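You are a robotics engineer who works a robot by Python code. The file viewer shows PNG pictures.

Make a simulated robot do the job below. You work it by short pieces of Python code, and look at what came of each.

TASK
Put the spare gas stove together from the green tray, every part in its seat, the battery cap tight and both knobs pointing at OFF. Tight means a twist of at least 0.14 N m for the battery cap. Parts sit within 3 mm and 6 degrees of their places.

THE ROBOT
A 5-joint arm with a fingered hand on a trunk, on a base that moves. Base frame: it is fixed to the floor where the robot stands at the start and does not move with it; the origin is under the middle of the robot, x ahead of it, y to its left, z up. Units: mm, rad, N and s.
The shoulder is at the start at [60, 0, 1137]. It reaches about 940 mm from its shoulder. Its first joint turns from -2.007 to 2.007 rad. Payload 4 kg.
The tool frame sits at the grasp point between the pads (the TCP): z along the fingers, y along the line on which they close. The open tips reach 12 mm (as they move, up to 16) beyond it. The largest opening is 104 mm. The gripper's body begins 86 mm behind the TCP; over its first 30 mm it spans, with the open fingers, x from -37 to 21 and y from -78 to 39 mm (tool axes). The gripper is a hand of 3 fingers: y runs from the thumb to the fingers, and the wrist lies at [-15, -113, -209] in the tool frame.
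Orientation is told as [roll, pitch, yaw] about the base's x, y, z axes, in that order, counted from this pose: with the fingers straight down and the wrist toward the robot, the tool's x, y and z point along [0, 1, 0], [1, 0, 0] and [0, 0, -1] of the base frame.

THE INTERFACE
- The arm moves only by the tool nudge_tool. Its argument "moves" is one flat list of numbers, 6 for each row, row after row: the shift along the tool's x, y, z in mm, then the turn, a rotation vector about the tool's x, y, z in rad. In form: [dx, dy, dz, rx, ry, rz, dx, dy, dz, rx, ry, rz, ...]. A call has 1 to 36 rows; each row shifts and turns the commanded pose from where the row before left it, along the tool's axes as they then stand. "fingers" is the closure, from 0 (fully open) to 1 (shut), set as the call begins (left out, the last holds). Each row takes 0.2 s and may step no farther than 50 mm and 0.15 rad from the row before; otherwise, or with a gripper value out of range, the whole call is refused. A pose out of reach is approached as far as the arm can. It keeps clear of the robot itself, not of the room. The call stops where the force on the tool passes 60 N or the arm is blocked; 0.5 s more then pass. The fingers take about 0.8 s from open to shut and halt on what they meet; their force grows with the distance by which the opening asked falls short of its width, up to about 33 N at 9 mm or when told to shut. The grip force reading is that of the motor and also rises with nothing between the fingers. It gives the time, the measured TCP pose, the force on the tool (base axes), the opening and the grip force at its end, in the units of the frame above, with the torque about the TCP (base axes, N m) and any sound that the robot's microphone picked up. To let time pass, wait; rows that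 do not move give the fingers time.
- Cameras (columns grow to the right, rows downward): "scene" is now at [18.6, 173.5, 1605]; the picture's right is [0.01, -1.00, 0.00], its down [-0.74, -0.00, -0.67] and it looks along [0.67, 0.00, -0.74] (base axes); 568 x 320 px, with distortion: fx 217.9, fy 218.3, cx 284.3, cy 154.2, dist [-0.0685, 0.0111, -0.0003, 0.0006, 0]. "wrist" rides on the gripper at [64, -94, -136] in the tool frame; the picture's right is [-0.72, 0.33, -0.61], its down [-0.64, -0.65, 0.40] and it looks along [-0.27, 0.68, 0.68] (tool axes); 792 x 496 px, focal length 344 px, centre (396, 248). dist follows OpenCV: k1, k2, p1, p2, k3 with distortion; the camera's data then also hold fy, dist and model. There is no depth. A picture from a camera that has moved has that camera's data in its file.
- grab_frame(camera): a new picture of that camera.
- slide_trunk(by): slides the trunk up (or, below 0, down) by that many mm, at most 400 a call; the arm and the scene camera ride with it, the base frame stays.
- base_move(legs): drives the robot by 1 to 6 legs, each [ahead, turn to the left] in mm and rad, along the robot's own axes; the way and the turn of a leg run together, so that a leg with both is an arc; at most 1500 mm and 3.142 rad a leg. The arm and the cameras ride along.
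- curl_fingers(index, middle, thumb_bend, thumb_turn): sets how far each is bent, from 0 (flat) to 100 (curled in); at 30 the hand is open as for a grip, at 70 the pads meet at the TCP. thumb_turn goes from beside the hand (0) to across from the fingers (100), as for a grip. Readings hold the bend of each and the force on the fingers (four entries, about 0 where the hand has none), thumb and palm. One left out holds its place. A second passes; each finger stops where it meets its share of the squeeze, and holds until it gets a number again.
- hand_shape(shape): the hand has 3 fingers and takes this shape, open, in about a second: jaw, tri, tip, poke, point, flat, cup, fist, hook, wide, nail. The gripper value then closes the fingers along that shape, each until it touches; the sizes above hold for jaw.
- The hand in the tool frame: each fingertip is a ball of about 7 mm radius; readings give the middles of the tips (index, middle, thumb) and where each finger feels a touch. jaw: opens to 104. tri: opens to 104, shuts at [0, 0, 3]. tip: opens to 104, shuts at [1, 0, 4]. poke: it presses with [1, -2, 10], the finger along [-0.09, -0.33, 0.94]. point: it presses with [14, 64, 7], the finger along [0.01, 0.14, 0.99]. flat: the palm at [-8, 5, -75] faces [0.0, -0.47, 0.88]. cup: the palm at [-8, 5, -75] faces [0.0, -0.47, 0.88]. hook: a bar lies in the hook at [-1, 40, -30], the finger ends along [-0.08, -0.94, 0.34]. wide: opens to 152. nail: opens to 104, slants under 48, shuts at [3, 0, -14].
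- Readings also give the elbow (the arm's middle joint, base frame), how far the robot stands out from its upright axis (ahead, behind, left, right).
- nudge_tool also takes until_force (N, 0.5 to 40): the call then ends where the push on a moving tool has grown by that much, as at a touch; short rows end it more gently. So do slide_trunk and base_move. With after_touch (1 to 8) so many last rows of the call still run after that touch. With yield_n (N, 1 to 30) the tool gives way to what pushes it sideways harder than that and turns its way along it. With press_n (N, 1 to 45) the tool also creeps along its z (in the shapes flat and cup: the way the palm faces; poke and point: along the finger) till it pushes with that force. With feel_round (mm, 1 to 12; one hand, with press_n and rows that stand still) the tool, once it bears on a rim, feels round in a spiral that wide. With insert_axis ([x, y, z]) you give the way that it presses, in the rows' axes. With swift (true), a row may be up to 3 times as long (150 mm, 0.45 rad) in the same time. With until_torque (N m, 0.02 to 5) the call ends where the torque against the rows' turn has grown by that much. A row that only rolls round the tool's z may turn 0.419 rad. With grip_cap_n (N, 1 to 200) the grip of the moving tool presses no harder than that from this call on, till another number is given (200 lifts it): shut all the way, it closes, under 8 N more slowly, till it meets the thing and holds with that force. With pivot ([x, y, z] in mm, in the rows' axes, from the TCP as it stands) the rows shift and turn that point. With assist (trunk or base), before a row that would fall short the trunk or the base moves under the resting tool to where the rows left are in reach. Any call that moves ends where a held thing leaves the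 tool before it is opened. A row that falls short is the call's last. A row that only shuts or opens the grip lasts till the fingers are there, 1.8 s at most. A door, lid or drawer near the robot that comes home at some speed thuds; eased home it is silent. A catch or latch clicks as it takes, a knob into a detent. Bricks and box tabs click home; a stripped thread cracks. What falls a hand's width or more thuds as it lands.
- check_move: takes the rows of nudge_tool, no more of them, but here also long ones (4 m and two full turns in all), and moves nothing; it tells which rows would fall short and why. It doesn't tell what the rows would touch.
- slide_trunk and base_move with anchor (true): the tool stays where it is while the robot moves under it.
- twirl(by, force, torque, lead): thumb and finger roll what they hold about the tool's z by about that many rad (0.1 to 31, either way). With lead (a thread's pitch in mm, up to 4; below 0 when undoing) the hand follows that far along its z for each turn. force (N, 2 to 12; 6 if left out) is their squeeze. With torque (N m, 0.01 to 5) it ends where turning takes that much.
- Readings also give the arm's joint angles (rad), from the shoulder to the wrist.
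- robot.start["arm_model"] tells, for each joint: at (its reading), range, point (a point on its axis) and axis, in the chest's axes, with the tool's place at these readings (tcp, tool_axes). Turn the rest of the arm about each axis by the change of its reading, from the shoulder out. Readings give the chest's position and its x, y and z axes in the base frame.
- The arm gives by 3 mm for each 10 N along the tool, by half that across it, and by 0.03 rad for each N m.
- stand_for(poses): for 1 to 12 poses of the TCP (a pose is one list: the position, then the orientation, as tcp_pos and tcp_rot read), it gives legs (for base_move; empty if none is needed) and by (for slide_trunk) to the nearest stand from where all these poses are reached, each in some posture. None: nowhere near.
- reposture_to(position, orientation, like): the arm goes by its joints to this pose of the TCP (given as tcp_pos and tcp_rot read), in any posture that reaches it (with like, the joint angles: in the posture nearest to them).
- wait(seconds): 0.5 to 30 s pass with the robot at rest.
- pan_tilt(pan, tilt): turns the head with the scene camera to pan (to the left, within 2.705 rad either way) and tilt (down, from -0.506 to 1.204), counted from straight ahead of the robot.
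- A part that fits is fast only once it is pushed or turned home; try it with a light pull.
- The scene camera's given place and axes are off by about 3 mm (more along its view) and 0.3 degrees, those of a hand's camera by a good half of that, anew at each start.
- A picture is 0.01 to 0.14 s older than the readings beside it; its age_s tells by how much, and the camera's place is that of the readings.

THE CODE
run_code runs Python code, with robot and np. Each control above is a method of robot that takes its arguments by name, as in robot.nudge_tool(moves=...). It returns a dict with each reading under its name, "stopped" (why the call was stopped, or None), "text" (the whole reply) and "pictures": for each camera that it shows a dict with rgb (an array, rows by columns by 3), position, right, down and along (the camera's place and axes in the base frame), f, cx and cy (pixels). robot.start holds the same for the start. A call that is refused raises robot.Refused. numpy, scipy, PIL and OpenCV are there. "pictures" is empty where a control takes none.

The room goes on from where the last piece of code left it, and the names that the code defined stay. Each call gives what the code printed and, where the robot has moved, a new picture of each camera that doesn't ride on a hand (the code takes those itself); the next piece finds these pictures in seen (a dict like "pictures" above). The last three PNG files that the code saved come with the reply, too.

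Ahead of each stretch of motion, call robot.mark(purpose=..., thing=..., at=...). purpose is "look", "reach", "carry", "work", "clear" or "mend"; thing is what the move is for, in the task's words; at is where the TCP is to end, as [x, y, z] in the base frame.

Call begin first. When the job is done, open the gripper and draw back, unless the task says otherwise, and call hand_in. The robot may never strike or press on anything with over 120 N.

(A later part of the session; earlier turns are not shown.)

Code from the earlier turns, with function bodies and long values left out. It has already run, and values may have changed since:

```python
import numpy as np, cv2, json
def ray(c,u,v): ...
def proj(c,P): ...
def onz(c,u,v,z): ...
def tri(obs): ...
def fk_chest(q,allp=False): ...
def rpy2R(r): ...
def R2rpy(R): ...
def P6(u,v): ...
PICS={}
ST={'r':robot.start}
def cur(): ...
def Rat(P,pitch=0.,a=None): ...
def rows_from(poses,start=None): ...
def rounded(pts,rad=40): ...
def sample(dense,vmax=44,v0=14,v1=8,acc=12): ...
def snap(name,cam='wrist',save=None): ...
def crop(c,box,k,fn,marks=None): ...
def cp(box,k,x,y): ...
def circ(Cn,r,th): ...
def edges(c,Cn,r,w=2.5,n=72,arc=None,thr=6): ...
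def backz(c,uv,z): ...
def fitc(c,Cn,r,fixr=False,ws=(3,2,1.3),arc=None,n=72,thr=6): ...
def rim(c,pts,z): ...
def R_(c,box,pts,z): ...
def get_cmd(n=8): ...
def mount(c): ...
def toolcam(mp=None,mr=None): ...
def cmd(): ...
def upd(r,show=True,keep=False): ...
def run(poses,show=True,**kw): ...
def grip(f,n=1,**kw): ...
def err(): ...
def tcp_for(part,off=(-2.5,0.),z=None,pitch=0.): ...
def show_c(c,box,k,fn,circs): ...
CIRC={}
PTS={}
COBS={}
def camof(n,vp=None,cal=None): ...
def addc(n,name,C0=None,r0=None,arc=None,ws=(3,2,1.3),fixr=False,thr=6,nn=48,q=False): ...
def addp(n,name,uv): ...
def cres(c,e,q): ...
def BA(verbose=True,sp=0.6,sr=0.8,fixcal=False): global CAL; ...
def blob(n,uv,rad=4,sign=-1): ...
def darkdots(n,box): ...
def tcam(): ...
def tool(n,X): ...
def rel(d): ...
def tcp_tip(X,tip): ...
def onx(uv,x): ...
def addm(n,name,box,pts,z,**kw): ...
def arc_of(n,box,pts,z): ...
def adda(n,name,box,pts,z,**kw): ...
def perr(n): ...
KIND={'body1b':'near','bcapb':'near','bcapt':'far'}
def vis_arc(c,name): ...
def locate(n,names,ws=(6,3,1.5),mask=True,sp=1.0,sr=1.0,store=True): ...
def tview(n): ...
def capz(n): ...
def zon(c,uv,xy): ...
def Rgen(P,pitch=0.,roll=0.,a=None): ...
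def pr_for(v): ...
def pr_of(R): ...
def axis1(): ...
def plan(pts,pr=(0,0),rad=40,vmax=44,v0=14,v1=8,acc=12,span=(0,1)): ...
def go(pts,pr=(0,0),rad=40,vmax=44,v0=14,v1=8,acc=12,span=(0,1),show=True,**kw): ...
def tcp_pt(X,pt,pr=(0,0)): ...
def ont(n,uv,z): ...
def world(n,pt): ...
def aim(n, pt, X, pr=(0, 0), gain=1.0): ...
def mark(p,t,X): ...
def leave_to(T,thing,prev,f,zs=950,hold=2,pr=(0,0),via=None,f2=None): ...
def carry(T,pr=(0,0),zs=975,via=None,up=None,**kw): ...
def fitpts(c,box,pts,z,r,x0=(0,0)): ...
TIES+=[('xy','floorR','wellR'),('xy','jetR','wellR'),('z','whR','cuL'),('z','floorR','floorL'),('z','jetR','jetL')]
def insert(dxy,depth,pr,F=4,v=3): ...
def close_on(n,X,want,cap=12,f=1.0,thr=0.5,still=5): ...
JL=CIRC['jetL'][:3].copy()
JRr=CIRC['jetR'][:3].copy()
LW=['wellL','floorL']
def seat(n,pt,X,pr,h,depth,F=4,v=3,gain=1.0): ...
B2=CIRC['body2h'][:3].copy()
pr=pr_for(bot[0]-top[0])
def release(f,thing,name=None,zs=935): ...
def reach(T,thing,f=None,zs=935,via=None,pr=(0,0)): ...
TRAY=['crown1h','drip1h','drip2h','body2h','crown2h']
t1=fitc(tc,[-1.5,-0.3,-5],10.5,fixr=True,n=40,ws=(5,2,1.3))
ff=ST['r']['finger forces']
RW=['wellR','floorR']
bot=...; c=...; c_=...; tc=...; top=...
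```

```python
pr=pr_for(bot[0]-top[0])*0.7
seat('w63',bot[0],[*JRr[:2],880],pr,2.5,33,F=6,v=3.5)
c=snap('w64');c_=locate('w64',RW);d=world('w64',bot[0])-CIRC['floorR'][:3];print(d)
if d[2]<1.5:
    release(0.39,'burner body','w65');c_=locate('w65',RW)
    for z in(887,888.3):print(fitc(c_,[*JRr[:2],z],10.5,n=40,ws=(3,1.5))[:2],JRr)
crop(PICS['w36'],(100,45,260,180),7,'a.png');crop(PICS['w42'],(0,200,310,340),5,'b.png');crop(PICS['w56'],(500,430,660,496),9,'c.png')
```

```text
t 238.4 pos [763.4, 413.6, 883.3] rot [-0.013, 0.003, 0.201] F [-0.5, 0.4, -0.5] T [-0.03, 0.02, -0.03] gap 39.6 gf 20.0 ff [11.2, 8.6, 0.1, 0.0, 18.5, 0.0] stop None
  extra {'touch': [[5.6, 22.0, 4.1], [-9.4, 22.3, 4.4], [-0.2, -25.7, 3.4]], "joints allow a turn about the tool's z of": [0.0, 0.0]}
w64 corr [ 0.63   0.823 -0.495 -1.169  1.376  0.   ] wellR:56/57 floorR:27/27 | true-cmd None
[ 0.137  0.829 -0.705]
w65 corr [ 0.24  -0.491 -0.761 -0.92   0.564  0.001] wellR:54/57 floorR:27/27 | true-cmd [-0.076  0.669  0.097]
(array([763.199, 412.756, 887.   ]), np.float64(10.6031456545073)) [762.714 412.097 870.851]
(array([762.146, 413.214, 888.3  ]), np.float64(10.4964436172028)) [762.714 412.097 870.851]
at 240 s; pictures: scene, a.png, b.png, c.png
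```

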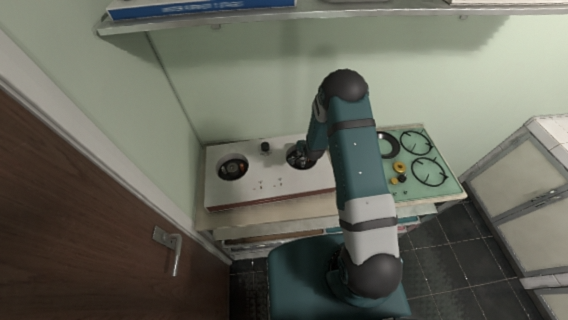

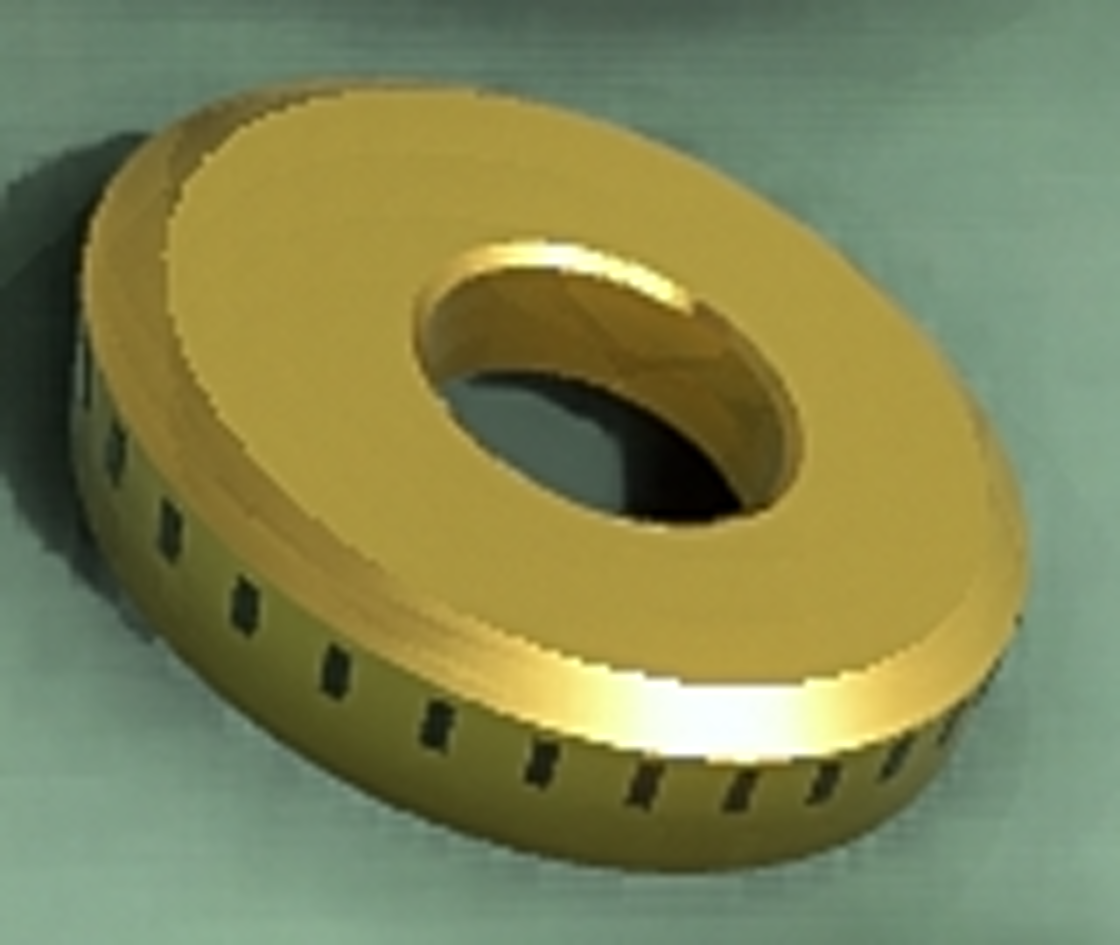

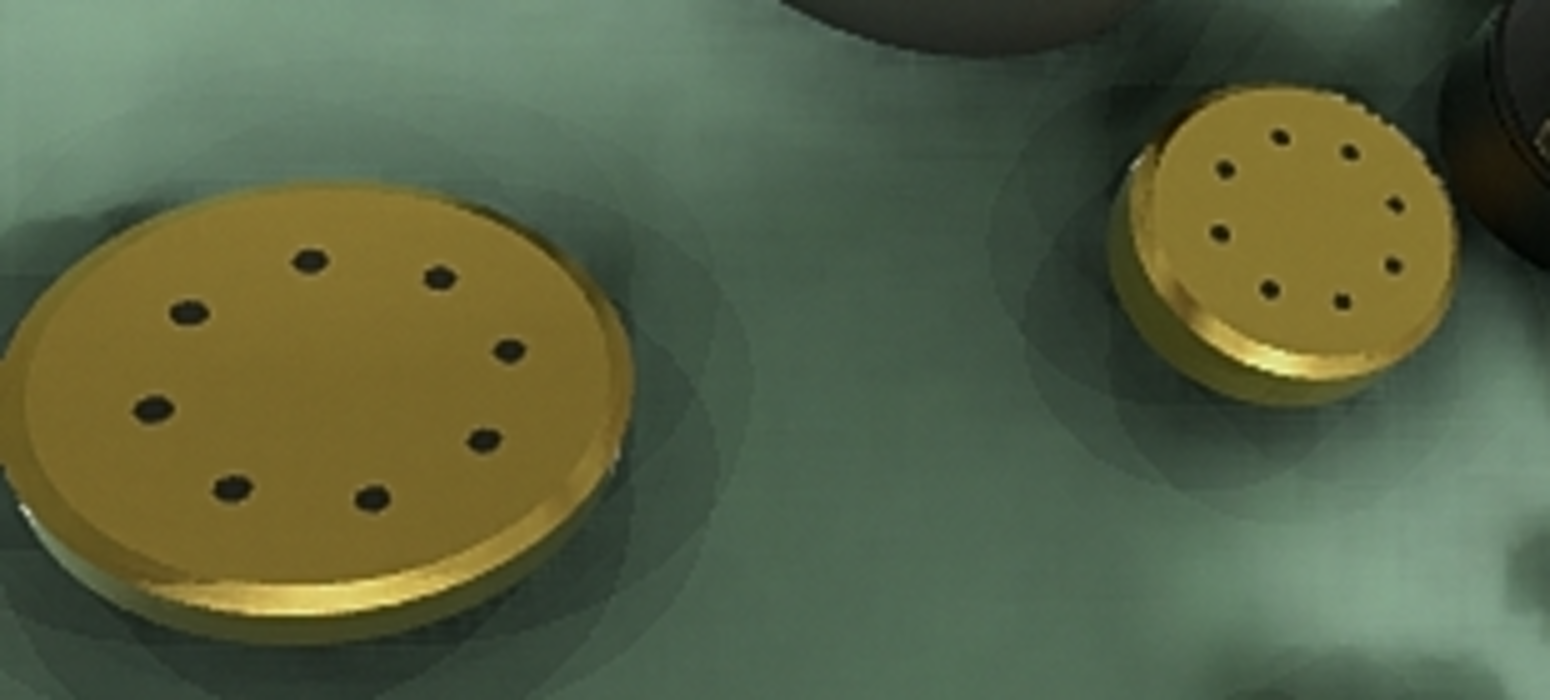

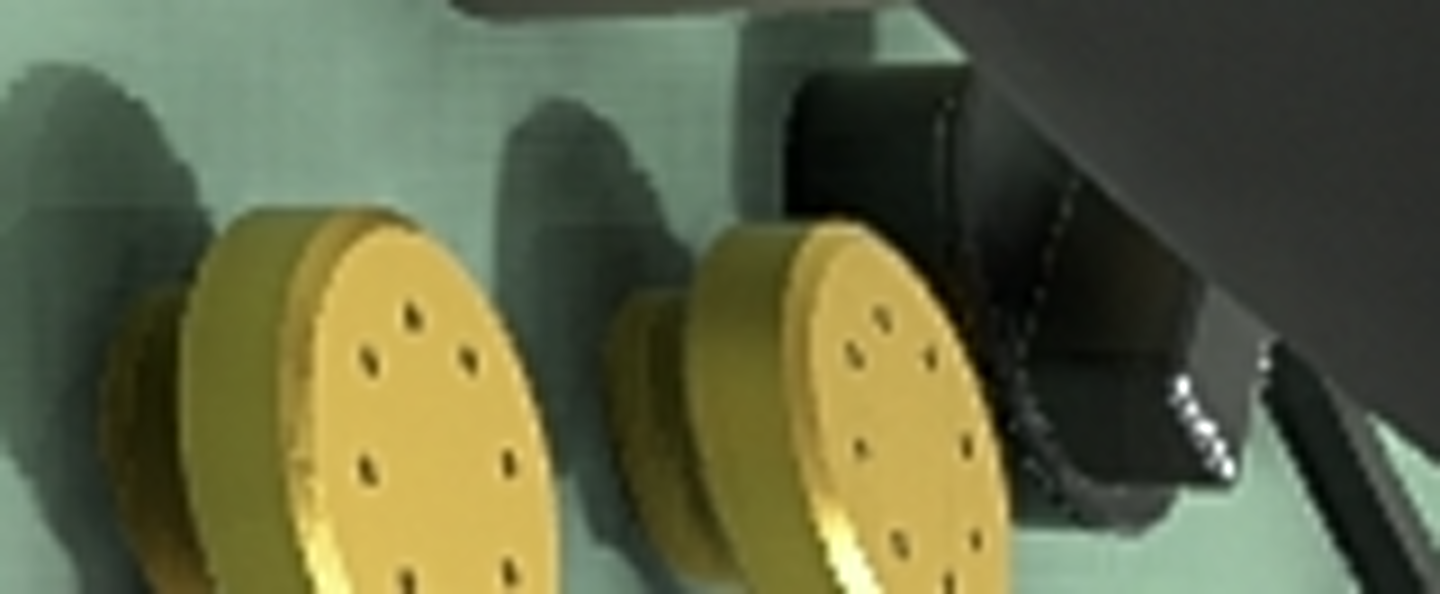

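```python
c36=camof('w36');M_=((100,45),7)
print('bottom',R_(c36,M_,[(72,450),(130,610),(350,790),(700,873),(900,810)],824.8))
for z in(838,840,842):print('chamf',z,R_(c36,M_,[(85,290),(200,510),(450,680),(740,762),(960,705),(1028,560)],z))
for z in(841,843,845):print('top',z,R_(c36,M_,[(168,255),(300,530),(720,686),(900,660),(560,105),(800,235)],z))
for z in(833,835,837):print('holebot',z,R_(c36,M_,[(440,385),(520,370),(650,410),(742,505)],z))
print('hole top',R_(c36,M_,[(416,320),(550,240),(720,310),(804,440),(690,527)],843.3))
c42=camof('w42');N_=((0,200),5)
d1=[(310,261),(440,278),(509,351),(484,440),(372,499),(232,489),(153,409),(189,313)];d2=[(1280,137),(1350,152),(1396,205),(1393,265),(1342,302),(1270,290),(1220,233),(1226,170)]
for i,d in enumerate(d1):
    uv=blob('w42',cp(*N_,*d),7);addp('w42',f'c1dot{i}',uv);X=onz(c42,*uv,846.3)
    for n,box in(('w30',(185,205,270,280)),('w36',(300,200,362,262))):
        dd=darkdots(n,box) if n=='w30' else None
        p=proj(camof(n),X)[0];addp(n,f'c1dot{i}',blob(n,p,3))
for i in range(8):
    for n in('w42',):addp(n,f'dot{i}',blob(n,proj(camof(n),PTS[f'dot{i}'])[0],4))
addm('w36','crown1b',M_,[(72,450),(130,610),(350,790),(700,873),(900,810)],824.8,arc=arc_of('w36',M_,[(130,610),(350,790),(700,873),(900,810)],824.8));KIND['crown1b']='near'
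for n in('w15','w24','w25'):addc(n,'crown1b',arc=vis_arc(camof(n),'crown1b'),nn=30)
TIES.append(('z','crown1b','body1b'))
BA(verbose=['crown1b','crown1h','crown2h','body1b','wellL','wellR'],sp=1.0,sr=1.3)
C1=np.mean([PTS[f'c1dot{i}'] for i in range(8)],0);C2=np.mean([PTS[f'dot{i}'] for i in range(8)],0);print(C1,C2)
c42=camof('w42')
for z in (843,845):print('cap2 chamf',R_(c42,N_,[(1130,200),(1200,330),(1320,379),(1430,335),(1459,250)],z))
for z in (835,837):print('cap2 bottom',R_(c42,N_,[(1109,240),(1170,355),(1290,406),(1350,395)],z))
c56=camof('w56');O_=((500,430),9);print('spigot',R_(c56,O_,[(150,295),(102,420),(120,520),(160,590)],824.8))
```

```text
bottom (array([731.341, 125.872, 824.8  ]), np.float64(29.70900013796956))
chamf 838 (array([733.627, 124.998, 838.   ]), np.float64(30.286226368957315))
chamf 840 (array([731.641, 125.295, 840.   ]), np.float64(29.90354580795648))
chamf 842 (array([729.655, 125.592, 842.   ]), np.float64(29.520865246996138))
top 841 (array([733.29 , 125.644, 841.   ]), np.float64(26.584386273390667))
top 843 (array([731.27 , 125.938, 843.   ]), np.float64(26.241990693123153))
top 845 (array([729.25 , 126.233, 845.   ]), np.float64(25.899595112874678))
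holebot 833 (array([729.734, 125.883, 833.   ]), np.float64(11.360102047385062))
holebot 835 (array([727.857, 126.16 , 835.   ]), np.float64(11.220957270229803))
holebot 837 (array([725.979, 126.438, 837.   ]), np.float64(11.081812492944254))
hole top (array([731.672, 125.46 , 843.3  ]), np.float64(12.463537028059125))
w36 crown1b [731.682 125.535 824.8  ] 29.84 47 0.02
w15 crown1b [731.89  125.459 824.8  ] 30.05 30 0.06
w24 crown1b [731.058 125.58  824.8  ] 29.68 28 0.17
w25 crown1b [731.725 125.504 824.8  ] 29.89 30 0.05
cal [-1.748 -1.163  1.36   4.251  2.014 -0.892 -0.505] [0.546 0.73  0.93  0.867 0.655 0.905 0.207] rms 0.36362047807112996
crown2h [760.385 -67.521 842.842  11.484] [0.942 1.023 1.067]
wellL [694.998 724.182 895.363  74.858] [0.877 0.691 1.054]
wellR [762.509 412.016 895.345  74.795] [0.924 0.662 1.054]
body1b [717.471 198.917 824.861  24.955] [0.778 0.727 1.079]
crown1h [731.398 125.573 843.223  12.316] [0.814 0.785 1.059]
crown1b [731.449 125.436 824.878  29.897] [0.823 0.789 1.082]
[668.92   49.15  845.805] [680.112 -20.023 846.283]
cap2 chamf (array([680.743, -20.777, 843.   ]), np.float64(16.12674134379509))
cap2 chamf (array([679.845, -19.904, 845.   ]), np.float64(15.920467524094523))
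cap2 bottom (array([681.285, -21.43 , 835.   ]), np.float64(16.575097177375234))
cap2 bottom (array([680.424, -20.591, 837.   ]), np.float64(16.37340760933219))
spigot (array([668.988,  48.007, 824.8  ]), np.float64(10.146251048955703))
at 240 s; pictures: none, as the robot has not moved
```

```python
K1=np.r_[CIRC['crown1b'][:2],843.2];K2=np.r_[CIRC['crown2h'][:2],843.2]
TRAY=['drip1h','drip2h','crown2h']
reach(tcp_for(K1,off=(-1.3,-0.8),z=840.5),'flame crown',f=0.29,zs=935)
c=snap('w66',save='w.png');c_=locate('w66',TRAY+['crown1b']);print(tool('w66',K1))
show_c(c_,(280,220,480,420),5,'a.png',[(K1,12.3),([*K1[:2],824.9],29.9)])
```

```text
t 242.4 pos [732.9, 126.1, 838.1] rot [0.001, 0.004, -0.386] F [0.8, 0.7, -0.4] T [0.0, -0.03, -0.03] gap 73.4 gf 0.1 ff [0.0, 0.0, 0.0, 0.1, 0.1, 0.1] stop None
  extra {"joints allow a turn about the tool's z of": [0.0, 0.0]}
w66 corr [-0.518  0.366 -0.041 -0.466 -1.687  0.414] drip1h:82/87 drip2h:23/27 crown1b:29/30 | true-cmd [-0.297  0.126 -2.441]
[-1.299 -0.489 -5.142]
at 242 s; pictures: scene, w.png, a.png
```

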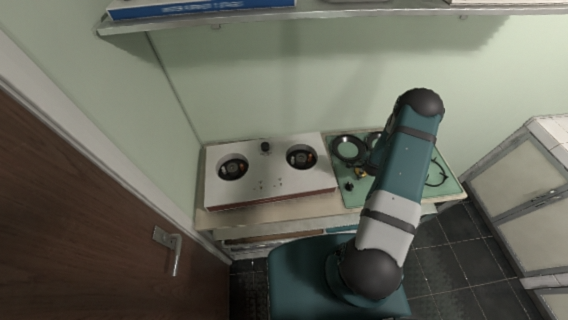

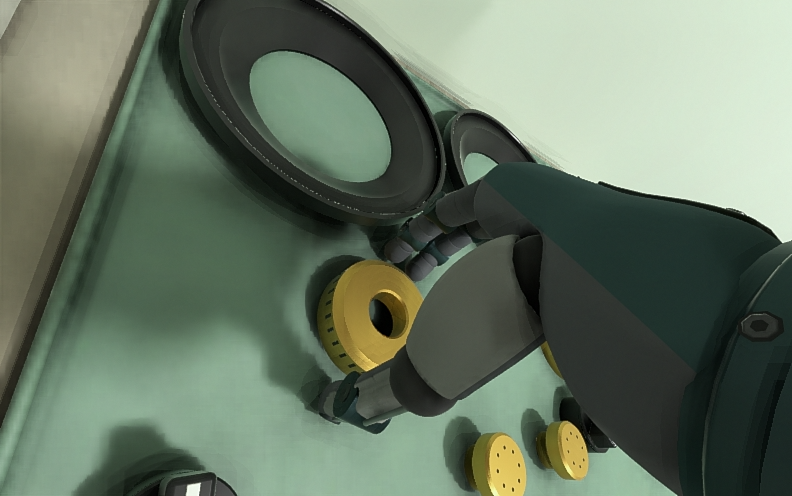

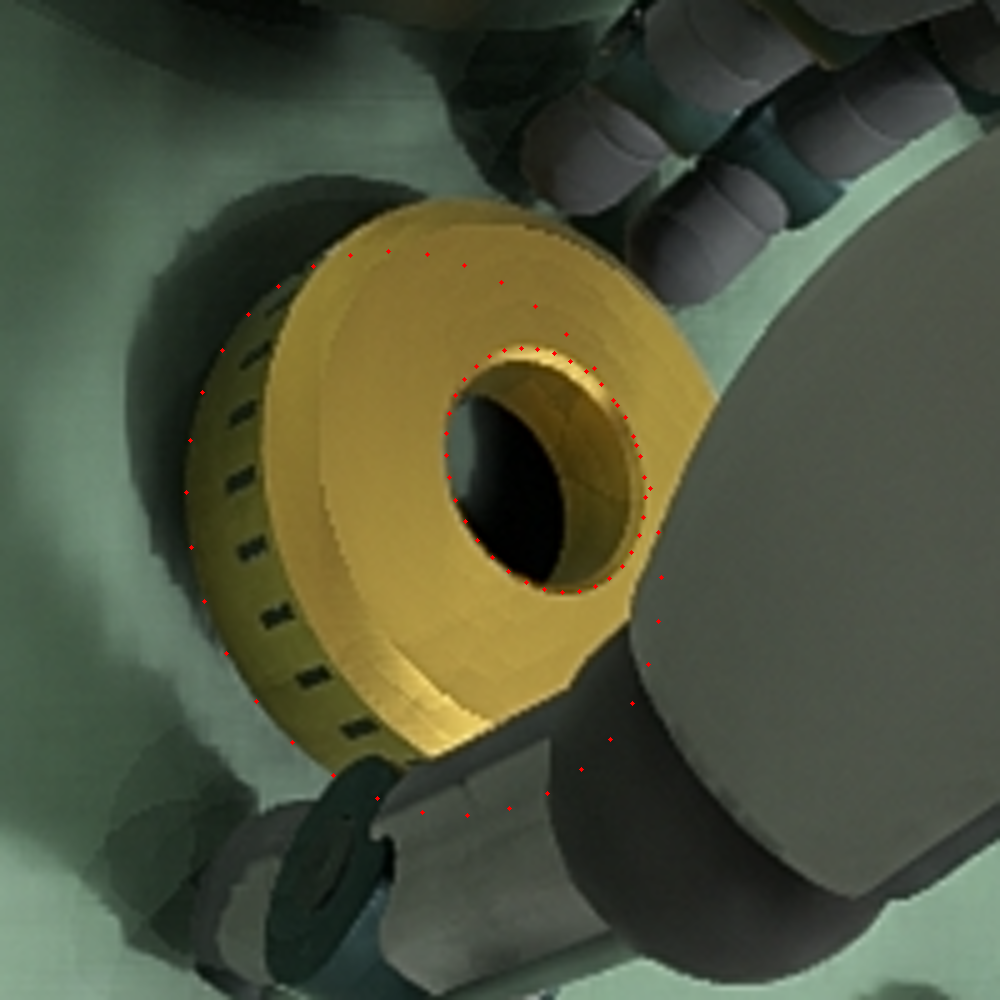

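```python
close_on('w66',K1,[-1.3,-0.6,-4.3],cap=18)
c=snap('w67');tc=tview('w67');t1=fitc(tc,[-1.3,-0.6,14.0],29.9,fixr=True,n=40,arc=(-1.1,0.4),ws=(5,2,1.3));print(t1[0],t1[3],len(t1[2]))
ff=ST['r']['finger forces']
BL=np.array([694.3,725.2,888.3]);BR=np.array([762.0,413.1,888.3])
if ff[4]>4 and ff[0]+ff[1]>4 and ST['r']['finger_gap']>45:
    T=tcp_pt(BL+[0,0,8],t1[0]);mark('carry','flame crown',[T[0],T[1],896])
    carry(T,zs=950)
    c=snap('w68',save='w.png');c_=locate('w68',LW,mask=True);tc=tview('w68')
    bot=fitc(tc,t1[0],29.9,fixr=True,arc=(-1.1,0.4),n=40,ws=(5,2,1.3));top=fitc(tc,[*bot[0][:2],-4.3],26.2,fixr=True,arc=(-1.2,1.0),n=40,ws=(3,2,1.3));print(top[0],top[3],bot[0],bot[3],tool('w68',BL))
    show_c(tc,(280,220,480,420),5,'a.png',[(top[0],26.2),(top[0],12.4),(bot[0],29.9)])
```

```text
shift [ 0.105 -0.043  0.842]
t 244.4 pos [733.5, 126.3, 839.2] rot [0.001, 0.002, -0.386] F [0.6, -0.5, -0.1] T [-0.01, -0.01, -0.01] gap 50.4 gf 17.9 ff [10.3, 6.9, 0.0, 0.0, 17.1, 0.1] stop None
  extra {'mean force': [-0.05, -0.18, -0.04], 'touch': [[3.7, 28.0, 4.3], [-9.4, 28.2, 3.5], [-0.4, -30.1, 3.5]], "joints allow a turn about the tool's z of": [0.0, 0.0]}
  tips [[5.8, 32.6, 4.7], [-12.9, 32.8, 3.9], [0.2, -35.0, 2.7]]
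[-1.935 -1.505 14.   ] 0.03735707372921304 40
t 248.8 pos [693.8, 726.6, 910.1] rot [0.0, -0.002, 0.743] F [-1.1, -0.2, -2.1] T [0.0, -0.01, -0.03] gap 49.2 gf 18.1 ff [11.4, 6.7, 0.0, 0.0, 17.5, 0.1] stop None
  extra {'touch': [[5.3, 28.2, 3.7], [-9.9, 27.8, 4.0], [0.0, -30.1, 3.0]], "joints allow a turn about the tool's z of": [0.0, 0.0]}
w68 corr [-0.44   0.473  0.034 -0.445  0.104 -0.   ] wellL:58/58 floorL:26/26 | true-cmd [-0.744 -0.571 -0.166]
[-2.423 -1.77  -4.3  ] 0.08293757718072925 [-2.036 -1.529 14.   ] 0.03682308222084707 [-2.009 -0.61  21.834]
at 249 s; pictures: scene, w.png, a.png
```

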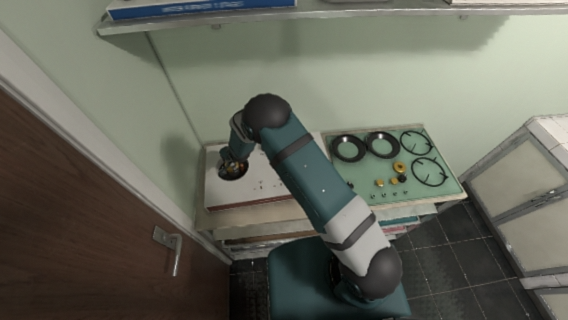

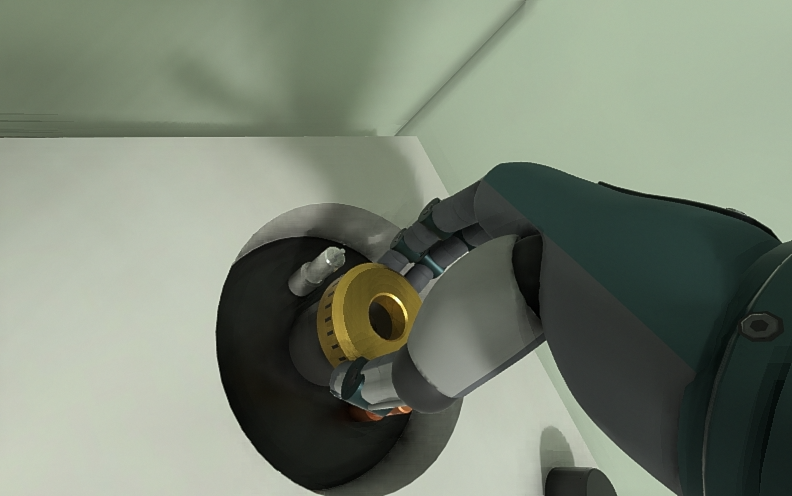

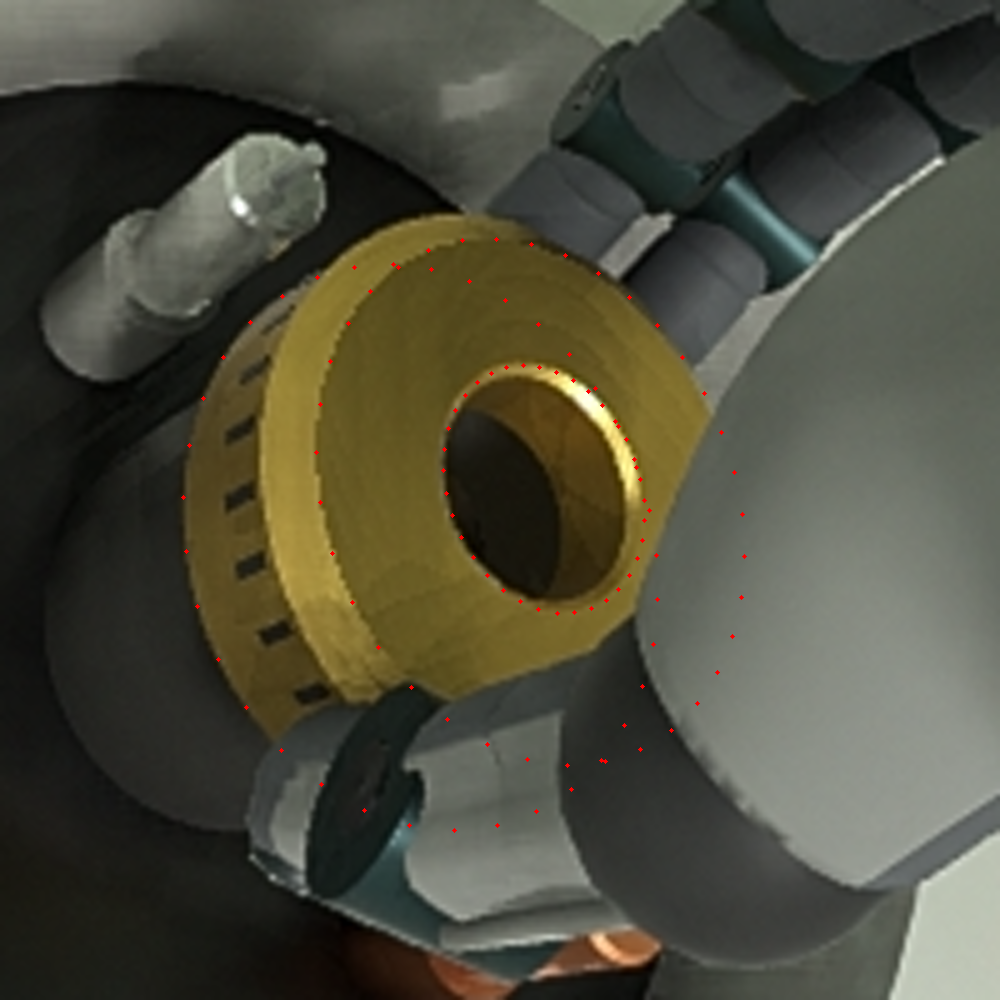

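```python
def foot(n,XY):
    c_=camof(n);a=np.arctan2(*(c_['position'][:2]-XY[:2])[::-1])
    f=fitc(c_,[*XY[:2],850.6],25,fixr=True,arc=(a-0.9,a+1.1),n=40,ws=(3,2,1.3),thr=3);print('foot',f[0],f[3],len(f[2]));return f[0]
F0=foot('w68',BL);BL[:2]=(BL[:2]+F0[:2])/2 if np.linalg.norm(F0[:2]-BL[:2])<1.5 else BL[:2]
seat('w68',bot[0],BL,np.zeros(2),2.5,10,F=6,v=2.5)
c=snap('w69');c_=locate('w69',LW);print(world('w69',bot[0])-BL);crop(c,(260,210,480,430),5,'a.png')
```

```text
foot [694.223 725.223 850.6  ] 0.0610697866802532 37
t 251.1 pos [694.6, 729.1, 896.2] rot [0.0, -0.002, 0.743] F [1.0, -0.4, 1.5] T [0.01, 0.02, 0.01] gap 49.5 gf 18.1 ff [11.7, 7.1, 0.0, 0.1, 18.1, 0.1] stop stopped in row 8: the force on the tool changed by as much as was asked; the commanded pose now lies on the row's line, as far along as the tool got
  extra {'touch': [[4.9, 28.2, 4.0], [-10.0, 27.7, 3.9], [0.5, -30.4, 3.5]], "joints allow a turn about the tool's z of": [0.0, 0.0], 'stopped in row 8': "the force on the tool changed by as much as was asked; the commanded pose now lies on the row's line, as far along as the tool got"}
w69 corr [-0.135 -1.074  0.195 -0.641  0.062 -0.001] wellL:57/57 floorL:24/26 | true-cmd None
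[ 0.474  0.291 -5.906]
at 251 s; pictures: scene, a.png
```

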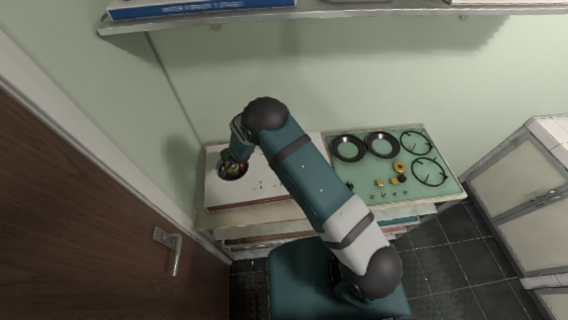

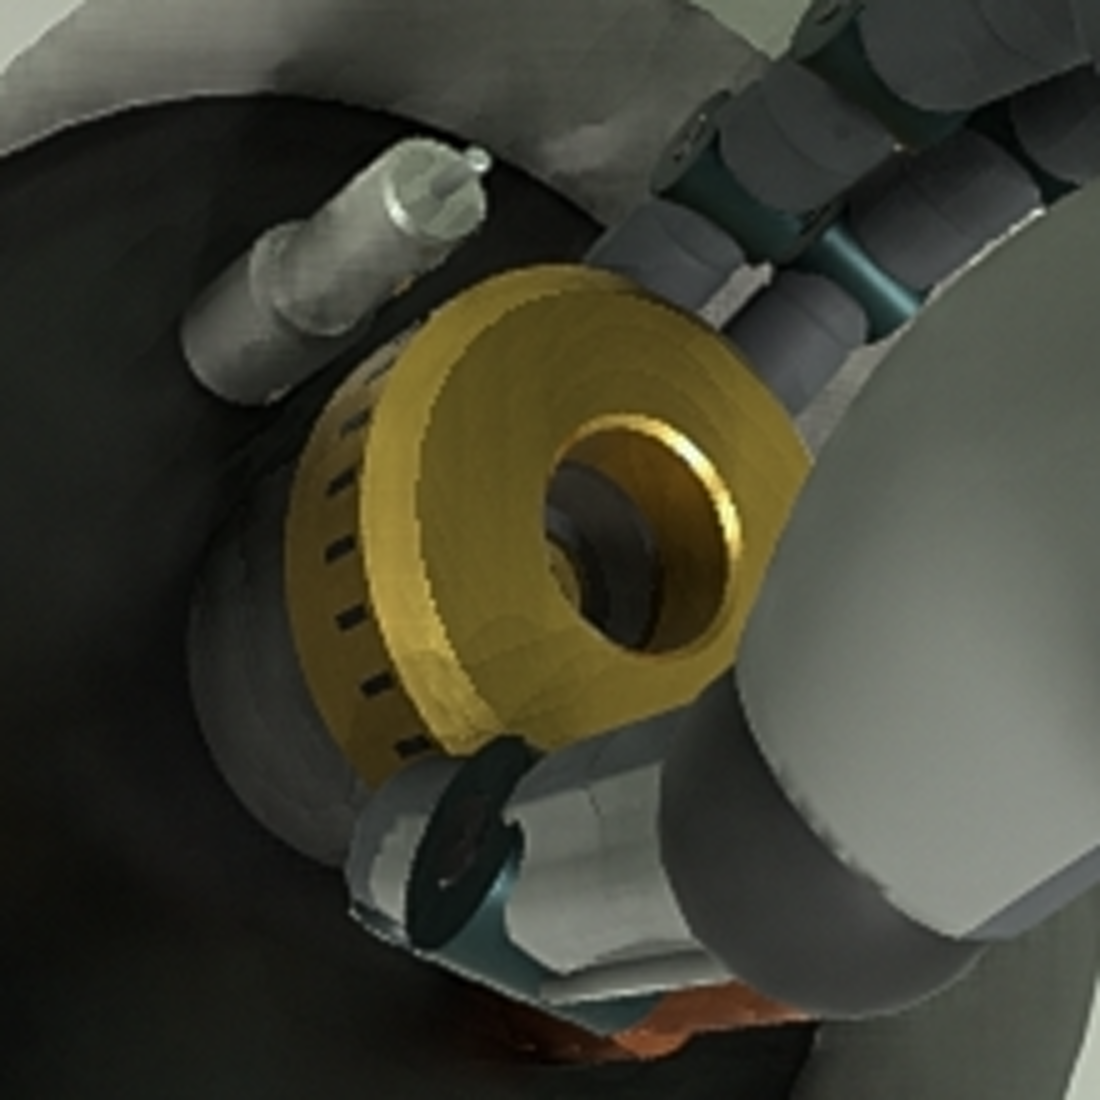

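```python
release(0.3,'flame crown','w70');c_=locate('w70',LW)
a=np.arctan2(*(c_['position'][:2]-BL[:2])[::-1])
KL=fitc(c_,[*BL[:2],882.2],29.9,fixr=True,arc=(a-0.3,a+1.2),n=40,ws=(3,2,1.3))[0];print(KL,fitc(c_,[*BL[:2],900.5],26.2,arc=(a-0.3,a+1.8),n=40,ws=(3,2,1.3))[:2])
reach(tcp_for(K2,off=(-1.5,-1.0),z=840.5),'flame crown',zs=942)
c=snap('w71',save='w.png');c_=locate('w71',['drip1h','drip2h']);tc=tview('w71')
t1=fitc(c_,[*K2[:2],824.9],29.9,fixr=True,n=40,arc=(1.2,2.6),ws=(6,3,1.3));print(t1[0],t1[3],len(t1[2]),tool('w71',t1[0]))
show_c(c_,(280,220,480,420),5,'a.png',[(K2,12.3),([*K2[:2],824.9],29.9)])
```

```text
w70 corr [-0.146 -1.073  0.14  -0.505  0.116 -0.001] wellL:56/57 floorL:26/26 | true-cmd [ 0.265 -0.858  0.066]
[694.836 725.417 882.2  ] (array([695.149, 725.342, 900.5  ]), np.float64(26.33144573529211))
t 257.3 pos [761.9, -69.5, 841.6] rot [-0.001, 0.003, -0.654] F [-0.2, 0.7, 0.1] T [-0.01, 0.03, -0.01] gap 74.1 gf 0.0 ff [0.0, 0.0, 0.0, 0.0, 0.0, 0.0] stop None
  extra {"joints allow a turn about the tool's z of": [0.0, 0.0]}
w71 corr [ 1.189  1.061 -1.855 -0.287 -5.738  0.058] drip2h:90/90 | true-cmd [ 0.998 -1.498 -0.755]
[761.623 -67.73  824.9  ] 0.03553369533738859 38 [-0.363 -1.62  14.841]
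at 257 s; pictures: scene, w.png, a.png
```

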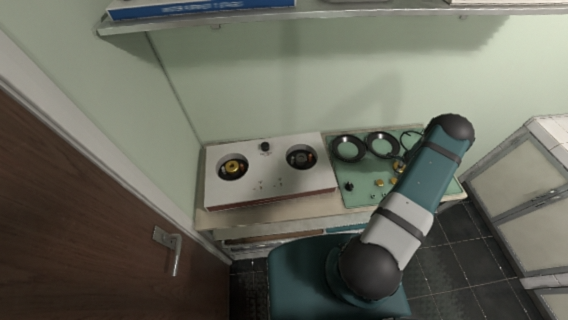

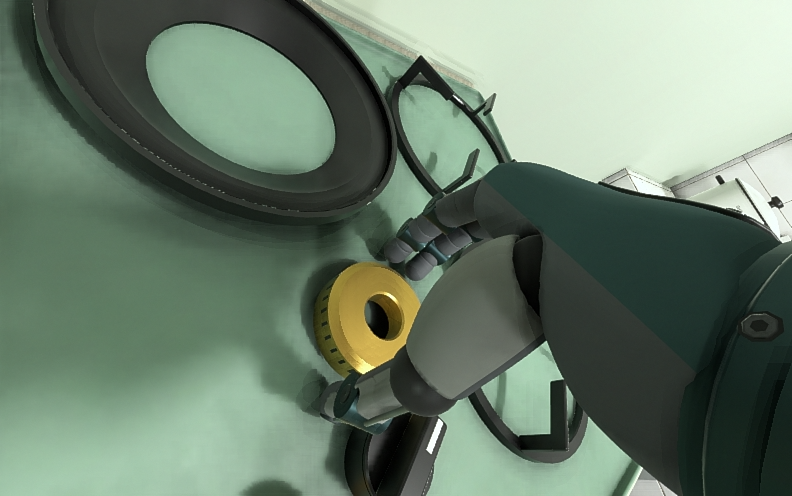

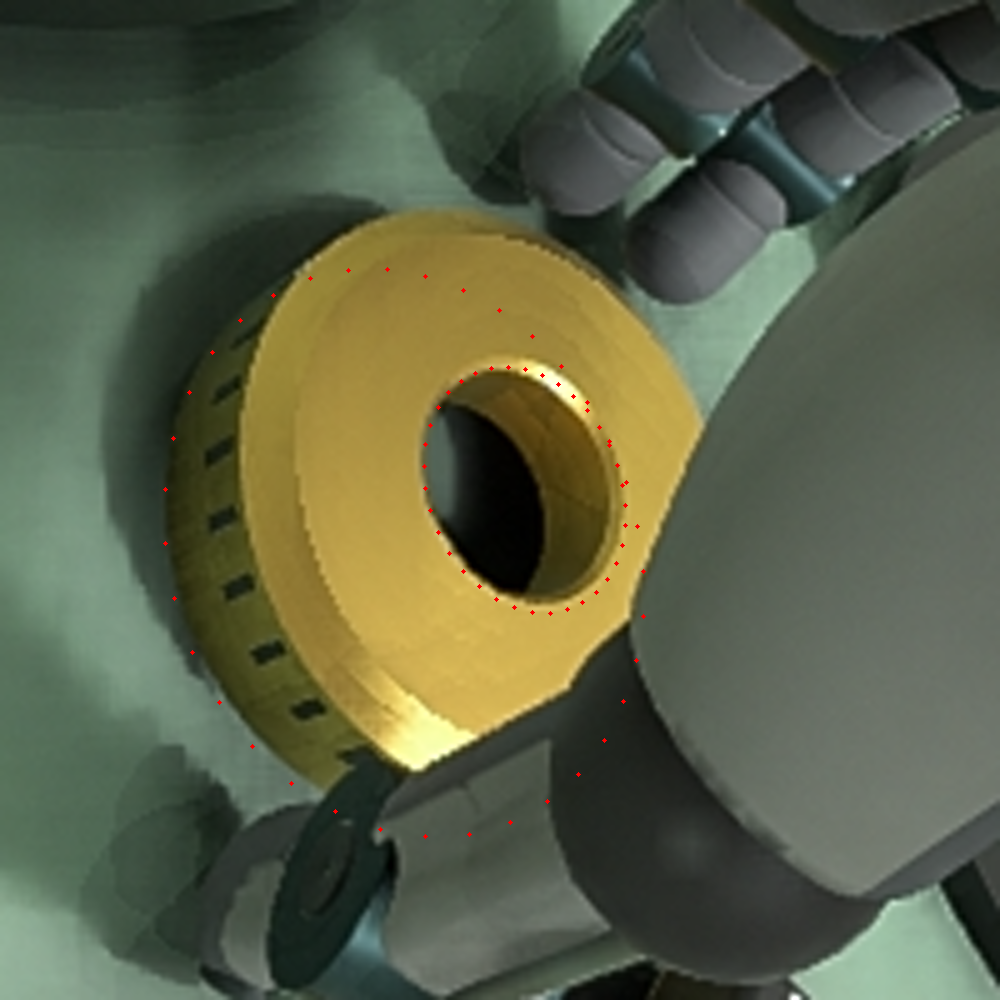

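```python
COBS.pop(('w71','drip2h'),None)
close_on('w71',t1[0],[-1.4,-1.0,14.0],cap=18)
c=snap('w72');tc=tview('w72')
def crownfit(tc):
    best=[]
    for z in (12,13,14,15,16):
        b=fitc(tc,[-1.7,-1.3,z],29.9,n=40,arc=(-1.1,0.5),ws=(5,2,1.3),fixr=True);t=fitc(tc,[*b[0][:2],z-18.3],26.2,arc=(-1.2,2.4),n=60,ws=(3,2,1.3));best.append((z,b[0],t[0],round(t[1],2)))
    for x in best:print(x)
crownfit(tview('w68'));crownfit(tc)
ff=ST['r']['finger forces']
if ff[4]>4 and ff[0]+ff[1]>4 and ST['r']['finger_gap']>45:
    T=tcp_pt(BR+[0,0,8],[-1.8,-1.3,14]);mark('carry','flame crown',[T[0],T[1],896])
    carry(T,zs=945)
    c=snap('w73',save='w.png');c_=locate('w73',RW,mask=True);tc=tview('w73')
    bot=fitc(tc,[-1.8,-1.3,14],29.9,fixr=True,arc=(-1.1,0.4),n=40,ws=(5,2,1.3));top=fitc(tc,[*bot[0][:2],-4.3],26.2,fixr=True,arc=(-1.2,1.0),n=40,ws=(3,2,1.3));print(top[0],top[3],bot[0],bot[3],tool('w73',BR))
    show_c(tc,(280,220,480,420),5,'a.png',[(top[0],26.2),(top[0],12.4),(bot[0],29.9)]);F0=foot('w73',BR)
```

```text
shift [ 0.141  1.201 -0.84 ]
t 259.0 pos [761.7, -66.5, 840.0] rot [-0.002, 0.002, -0.652] F [0.2, -1.1, 0.5] T [-0.02, 0.02, -0.03] gap 51.1 gf 18.0 ff [9.8, 6.7, 0.0, 0.0, 16.6, 0.1] stop None
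  extra {'mean force': [-0.03, 0.08, -0.12], 'touch': [[5.7, 27.7, 3.5], [-9.8, 27.6, 4.1], [-0.9, -30.4, 2.7]], "joints allow a turn about the tool's z of": [0.0, 0.0]}
  tips [[6.2, 31.9, 4.6], [-10.3, 33.1, 3.7], [-0.3, -35.8, 3.2]]
(12, array([-1.569, -2.61 , 12.   ]), array([-0.997, -3.244, -6.3  ]), np.float64(25.45))
(13, array([-1.796, -2.057, 13.   ]), array([-1.492, -2.528, -5.3  ]), np.float64(25.65))
(14, array([-2.028, -1.516, 14.   ]), array([-1.986, -1.812, -4.3  ]), np.float64(25.85))
(15, array([-2.249, -0.953, 15.   ]), array([-2.481, -1.097, -3.3  ]), np.float64(26.05))
(16, array([-2.474, -0.395, 16.   ]), array([-2.976, -0.381, -2.3  ]), np.float64(26.25))
(12, array([-2.093, -2.837, 12.   ]), array([-1.49 , -3.479, -6.3  ]), np.float64(25.58))
(13, array([-2.315, -2.276, 13.   ]), array([-1.984, -2.765, -5.3  ]), np.float64(25.78))
(14, array([-2.547, -1.729, 14.   ]), array([-2.485, -2.051, -4.3  ]), np.float64(25.98))
(15, array([-2.786, -1.19 , 15.   ]), array([-2.969, -1.335, -3.3  ]), np.float64(26.17))
(16, array([-3.02 , -0.644, 16.   ]), array([-3.484, -0.623, -2.3  ]), np.float64(26.38))
t 262.9 pos [762.5, 417.2, 910.8] rot [0.003, 0.002, 0.184] F [0.4, -0.1, -1.3] T [-0.05, -0.01, 0.01] gap 50.1 gf 17.5 ff [10.0, 6.9, 0.1, 0.1, 16.6, 0.0] stop None
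  extra {'touch': [[5.3, 28.3, 3.8], [-10.2, 28.0, 4.3], [-0.5, -30.4, 2.7]], "joints allow a turn about the tool's z of": [0.0, 0.0]}
w73 corr [-0.292 -1.161 -0.011 -0.309  0.011 -0.001] wellR:58/58 floorR:26/26 | true-cmd [-0.738  0.93   0.489]
[-2.881 -2.039 -4.3  ] 0.07192632452623116 [-2.679 -1.646 14.   ] 0.06035204615713852 [-2.912 -0.696 22.483]
foot [762.048 413.143 850.6  ] 0.07493190861003995 37
at 263 s; pictures: scene, w.png, a.png
```

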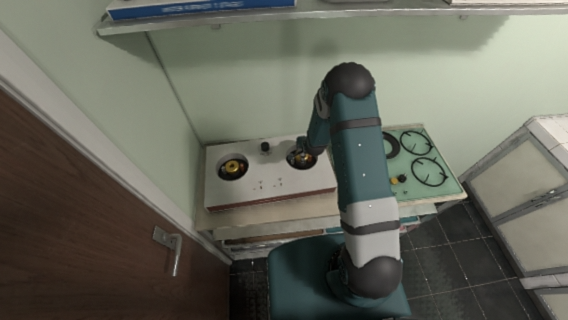

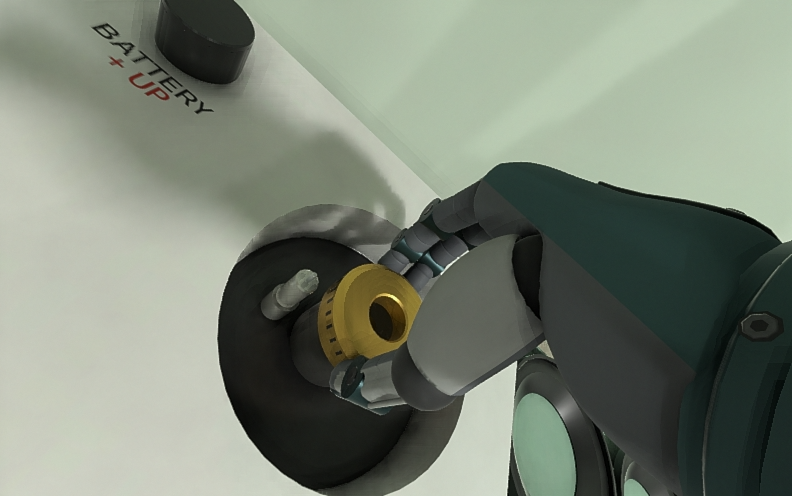

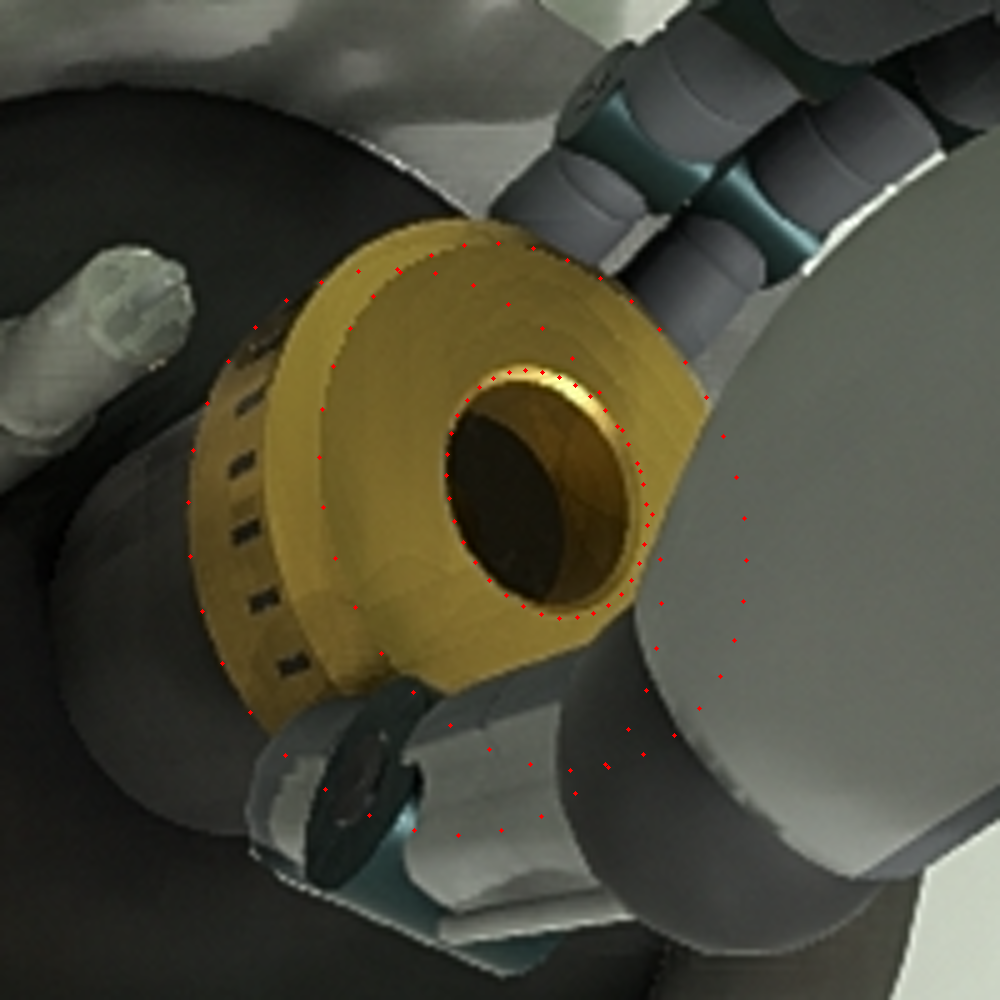

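```python
seat('w73',bot[0],BR,np.zeros(2),2.5,10,F=6,v=2.5)
c=snap('w74');c_=locate('w74',RW);d=world('w74',bot[0])-BR;print(d)
if d[2]<-4.5:
    release(0.3,'flame crown','w75');c_=locate('w75',RW)
    a=np.arctan2(*(c_['position'][:2]-BR[:2])[::-1])
    KR=fitc(c_,[*BR[:2],882.2],29.9,fixr=True,arc=(a-0.3,a+1.2),n=40,ws=(3,2,1.3))[0];print(KR,fitc(c_,[*BR[:2],900.5],26.2,arc=(a-0.3,a+1.8),n=40,ws=(3,2,1.3))[:2])
    reach(tcp_for(C1,off=(-1.8,-0.3),z=845),'burner cap',f=0.54,zs=935)
    c=snap('w76',save='w.png');c_=locate('w76',['drip1h','drip2h'],store=False)
    crop(c,(320,260,450,380),8,'a.png',proj(c_,[PTS[f'c1dot{i}'] for i in range(8)]));print(tool('w76',C1))
```

```text
t 265.2 pos [764.9, 416.1, 897.5] rot [0.002, 0.002, 0.182] F [-1.0, 0.5, 1.7] T [0.0, 0.07, 0.0] gap 50.1 gf 17.8 ff [10.2, 6.9, 0.1, 0.0, 17.9, 0.0] stop stopped in row 8: the force on the tool changed by as much as was asked; the commanded pose now lies on the row's line, as far along as the tool got
  extra {'touch': [[4.8, 27.2, 4.5], [-9.1, 27.6, 3.7], [-0.9, -29.8, 2.5]], "joints allow a turn about the tool's z of": [0.0, 0.0], 'stopped in row 8': "the force on the tool changed by as much as was asked; the commanded pose now lies on the row's line, as far along as the tool got"}
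w74 corr [-0.178  0.046 -0.236 -0.214 -0.37  -0.001] wellR:54/55 floorR:29/29 | true-cmd None
[ 1.561  0.133 -5.038]
w75 corr [ 0.118  1.48   0.093 -0.094 -0.307 -0.001] wellR:55/56 floorR:28/28 | true-cmd [-0.071  1.071 -0.342]
[763.627 412.316 882.2  ] (array([762.842, 413.167, 900.5  ]), np.float64(25.23645940025831))
t 269.6 pos [671.5, 52.1, 844.0] rot [0.0, -0.002, -0.578] F [0.1, -0.1, 0.6] T [0.04, 0.03, -0.02] gap 47.7 gf 0.0 ff [0.0, 0.0, 0.1, 0.0, 0.1, 0.0] stop None
  extra {"joints allow a turn about the tool's z of": [0.0, 0.0]}
w76 corr [  2.338   1.26   -1.      0.848   0.877 -11.458] drip1h:18/25 drip2h:68/83 | true-cmd [ 3.683  2.868 -2.   ]
[-6.234 -1.745 -2.808]
at 270 s; pictures: scene, w.png, a.png
```

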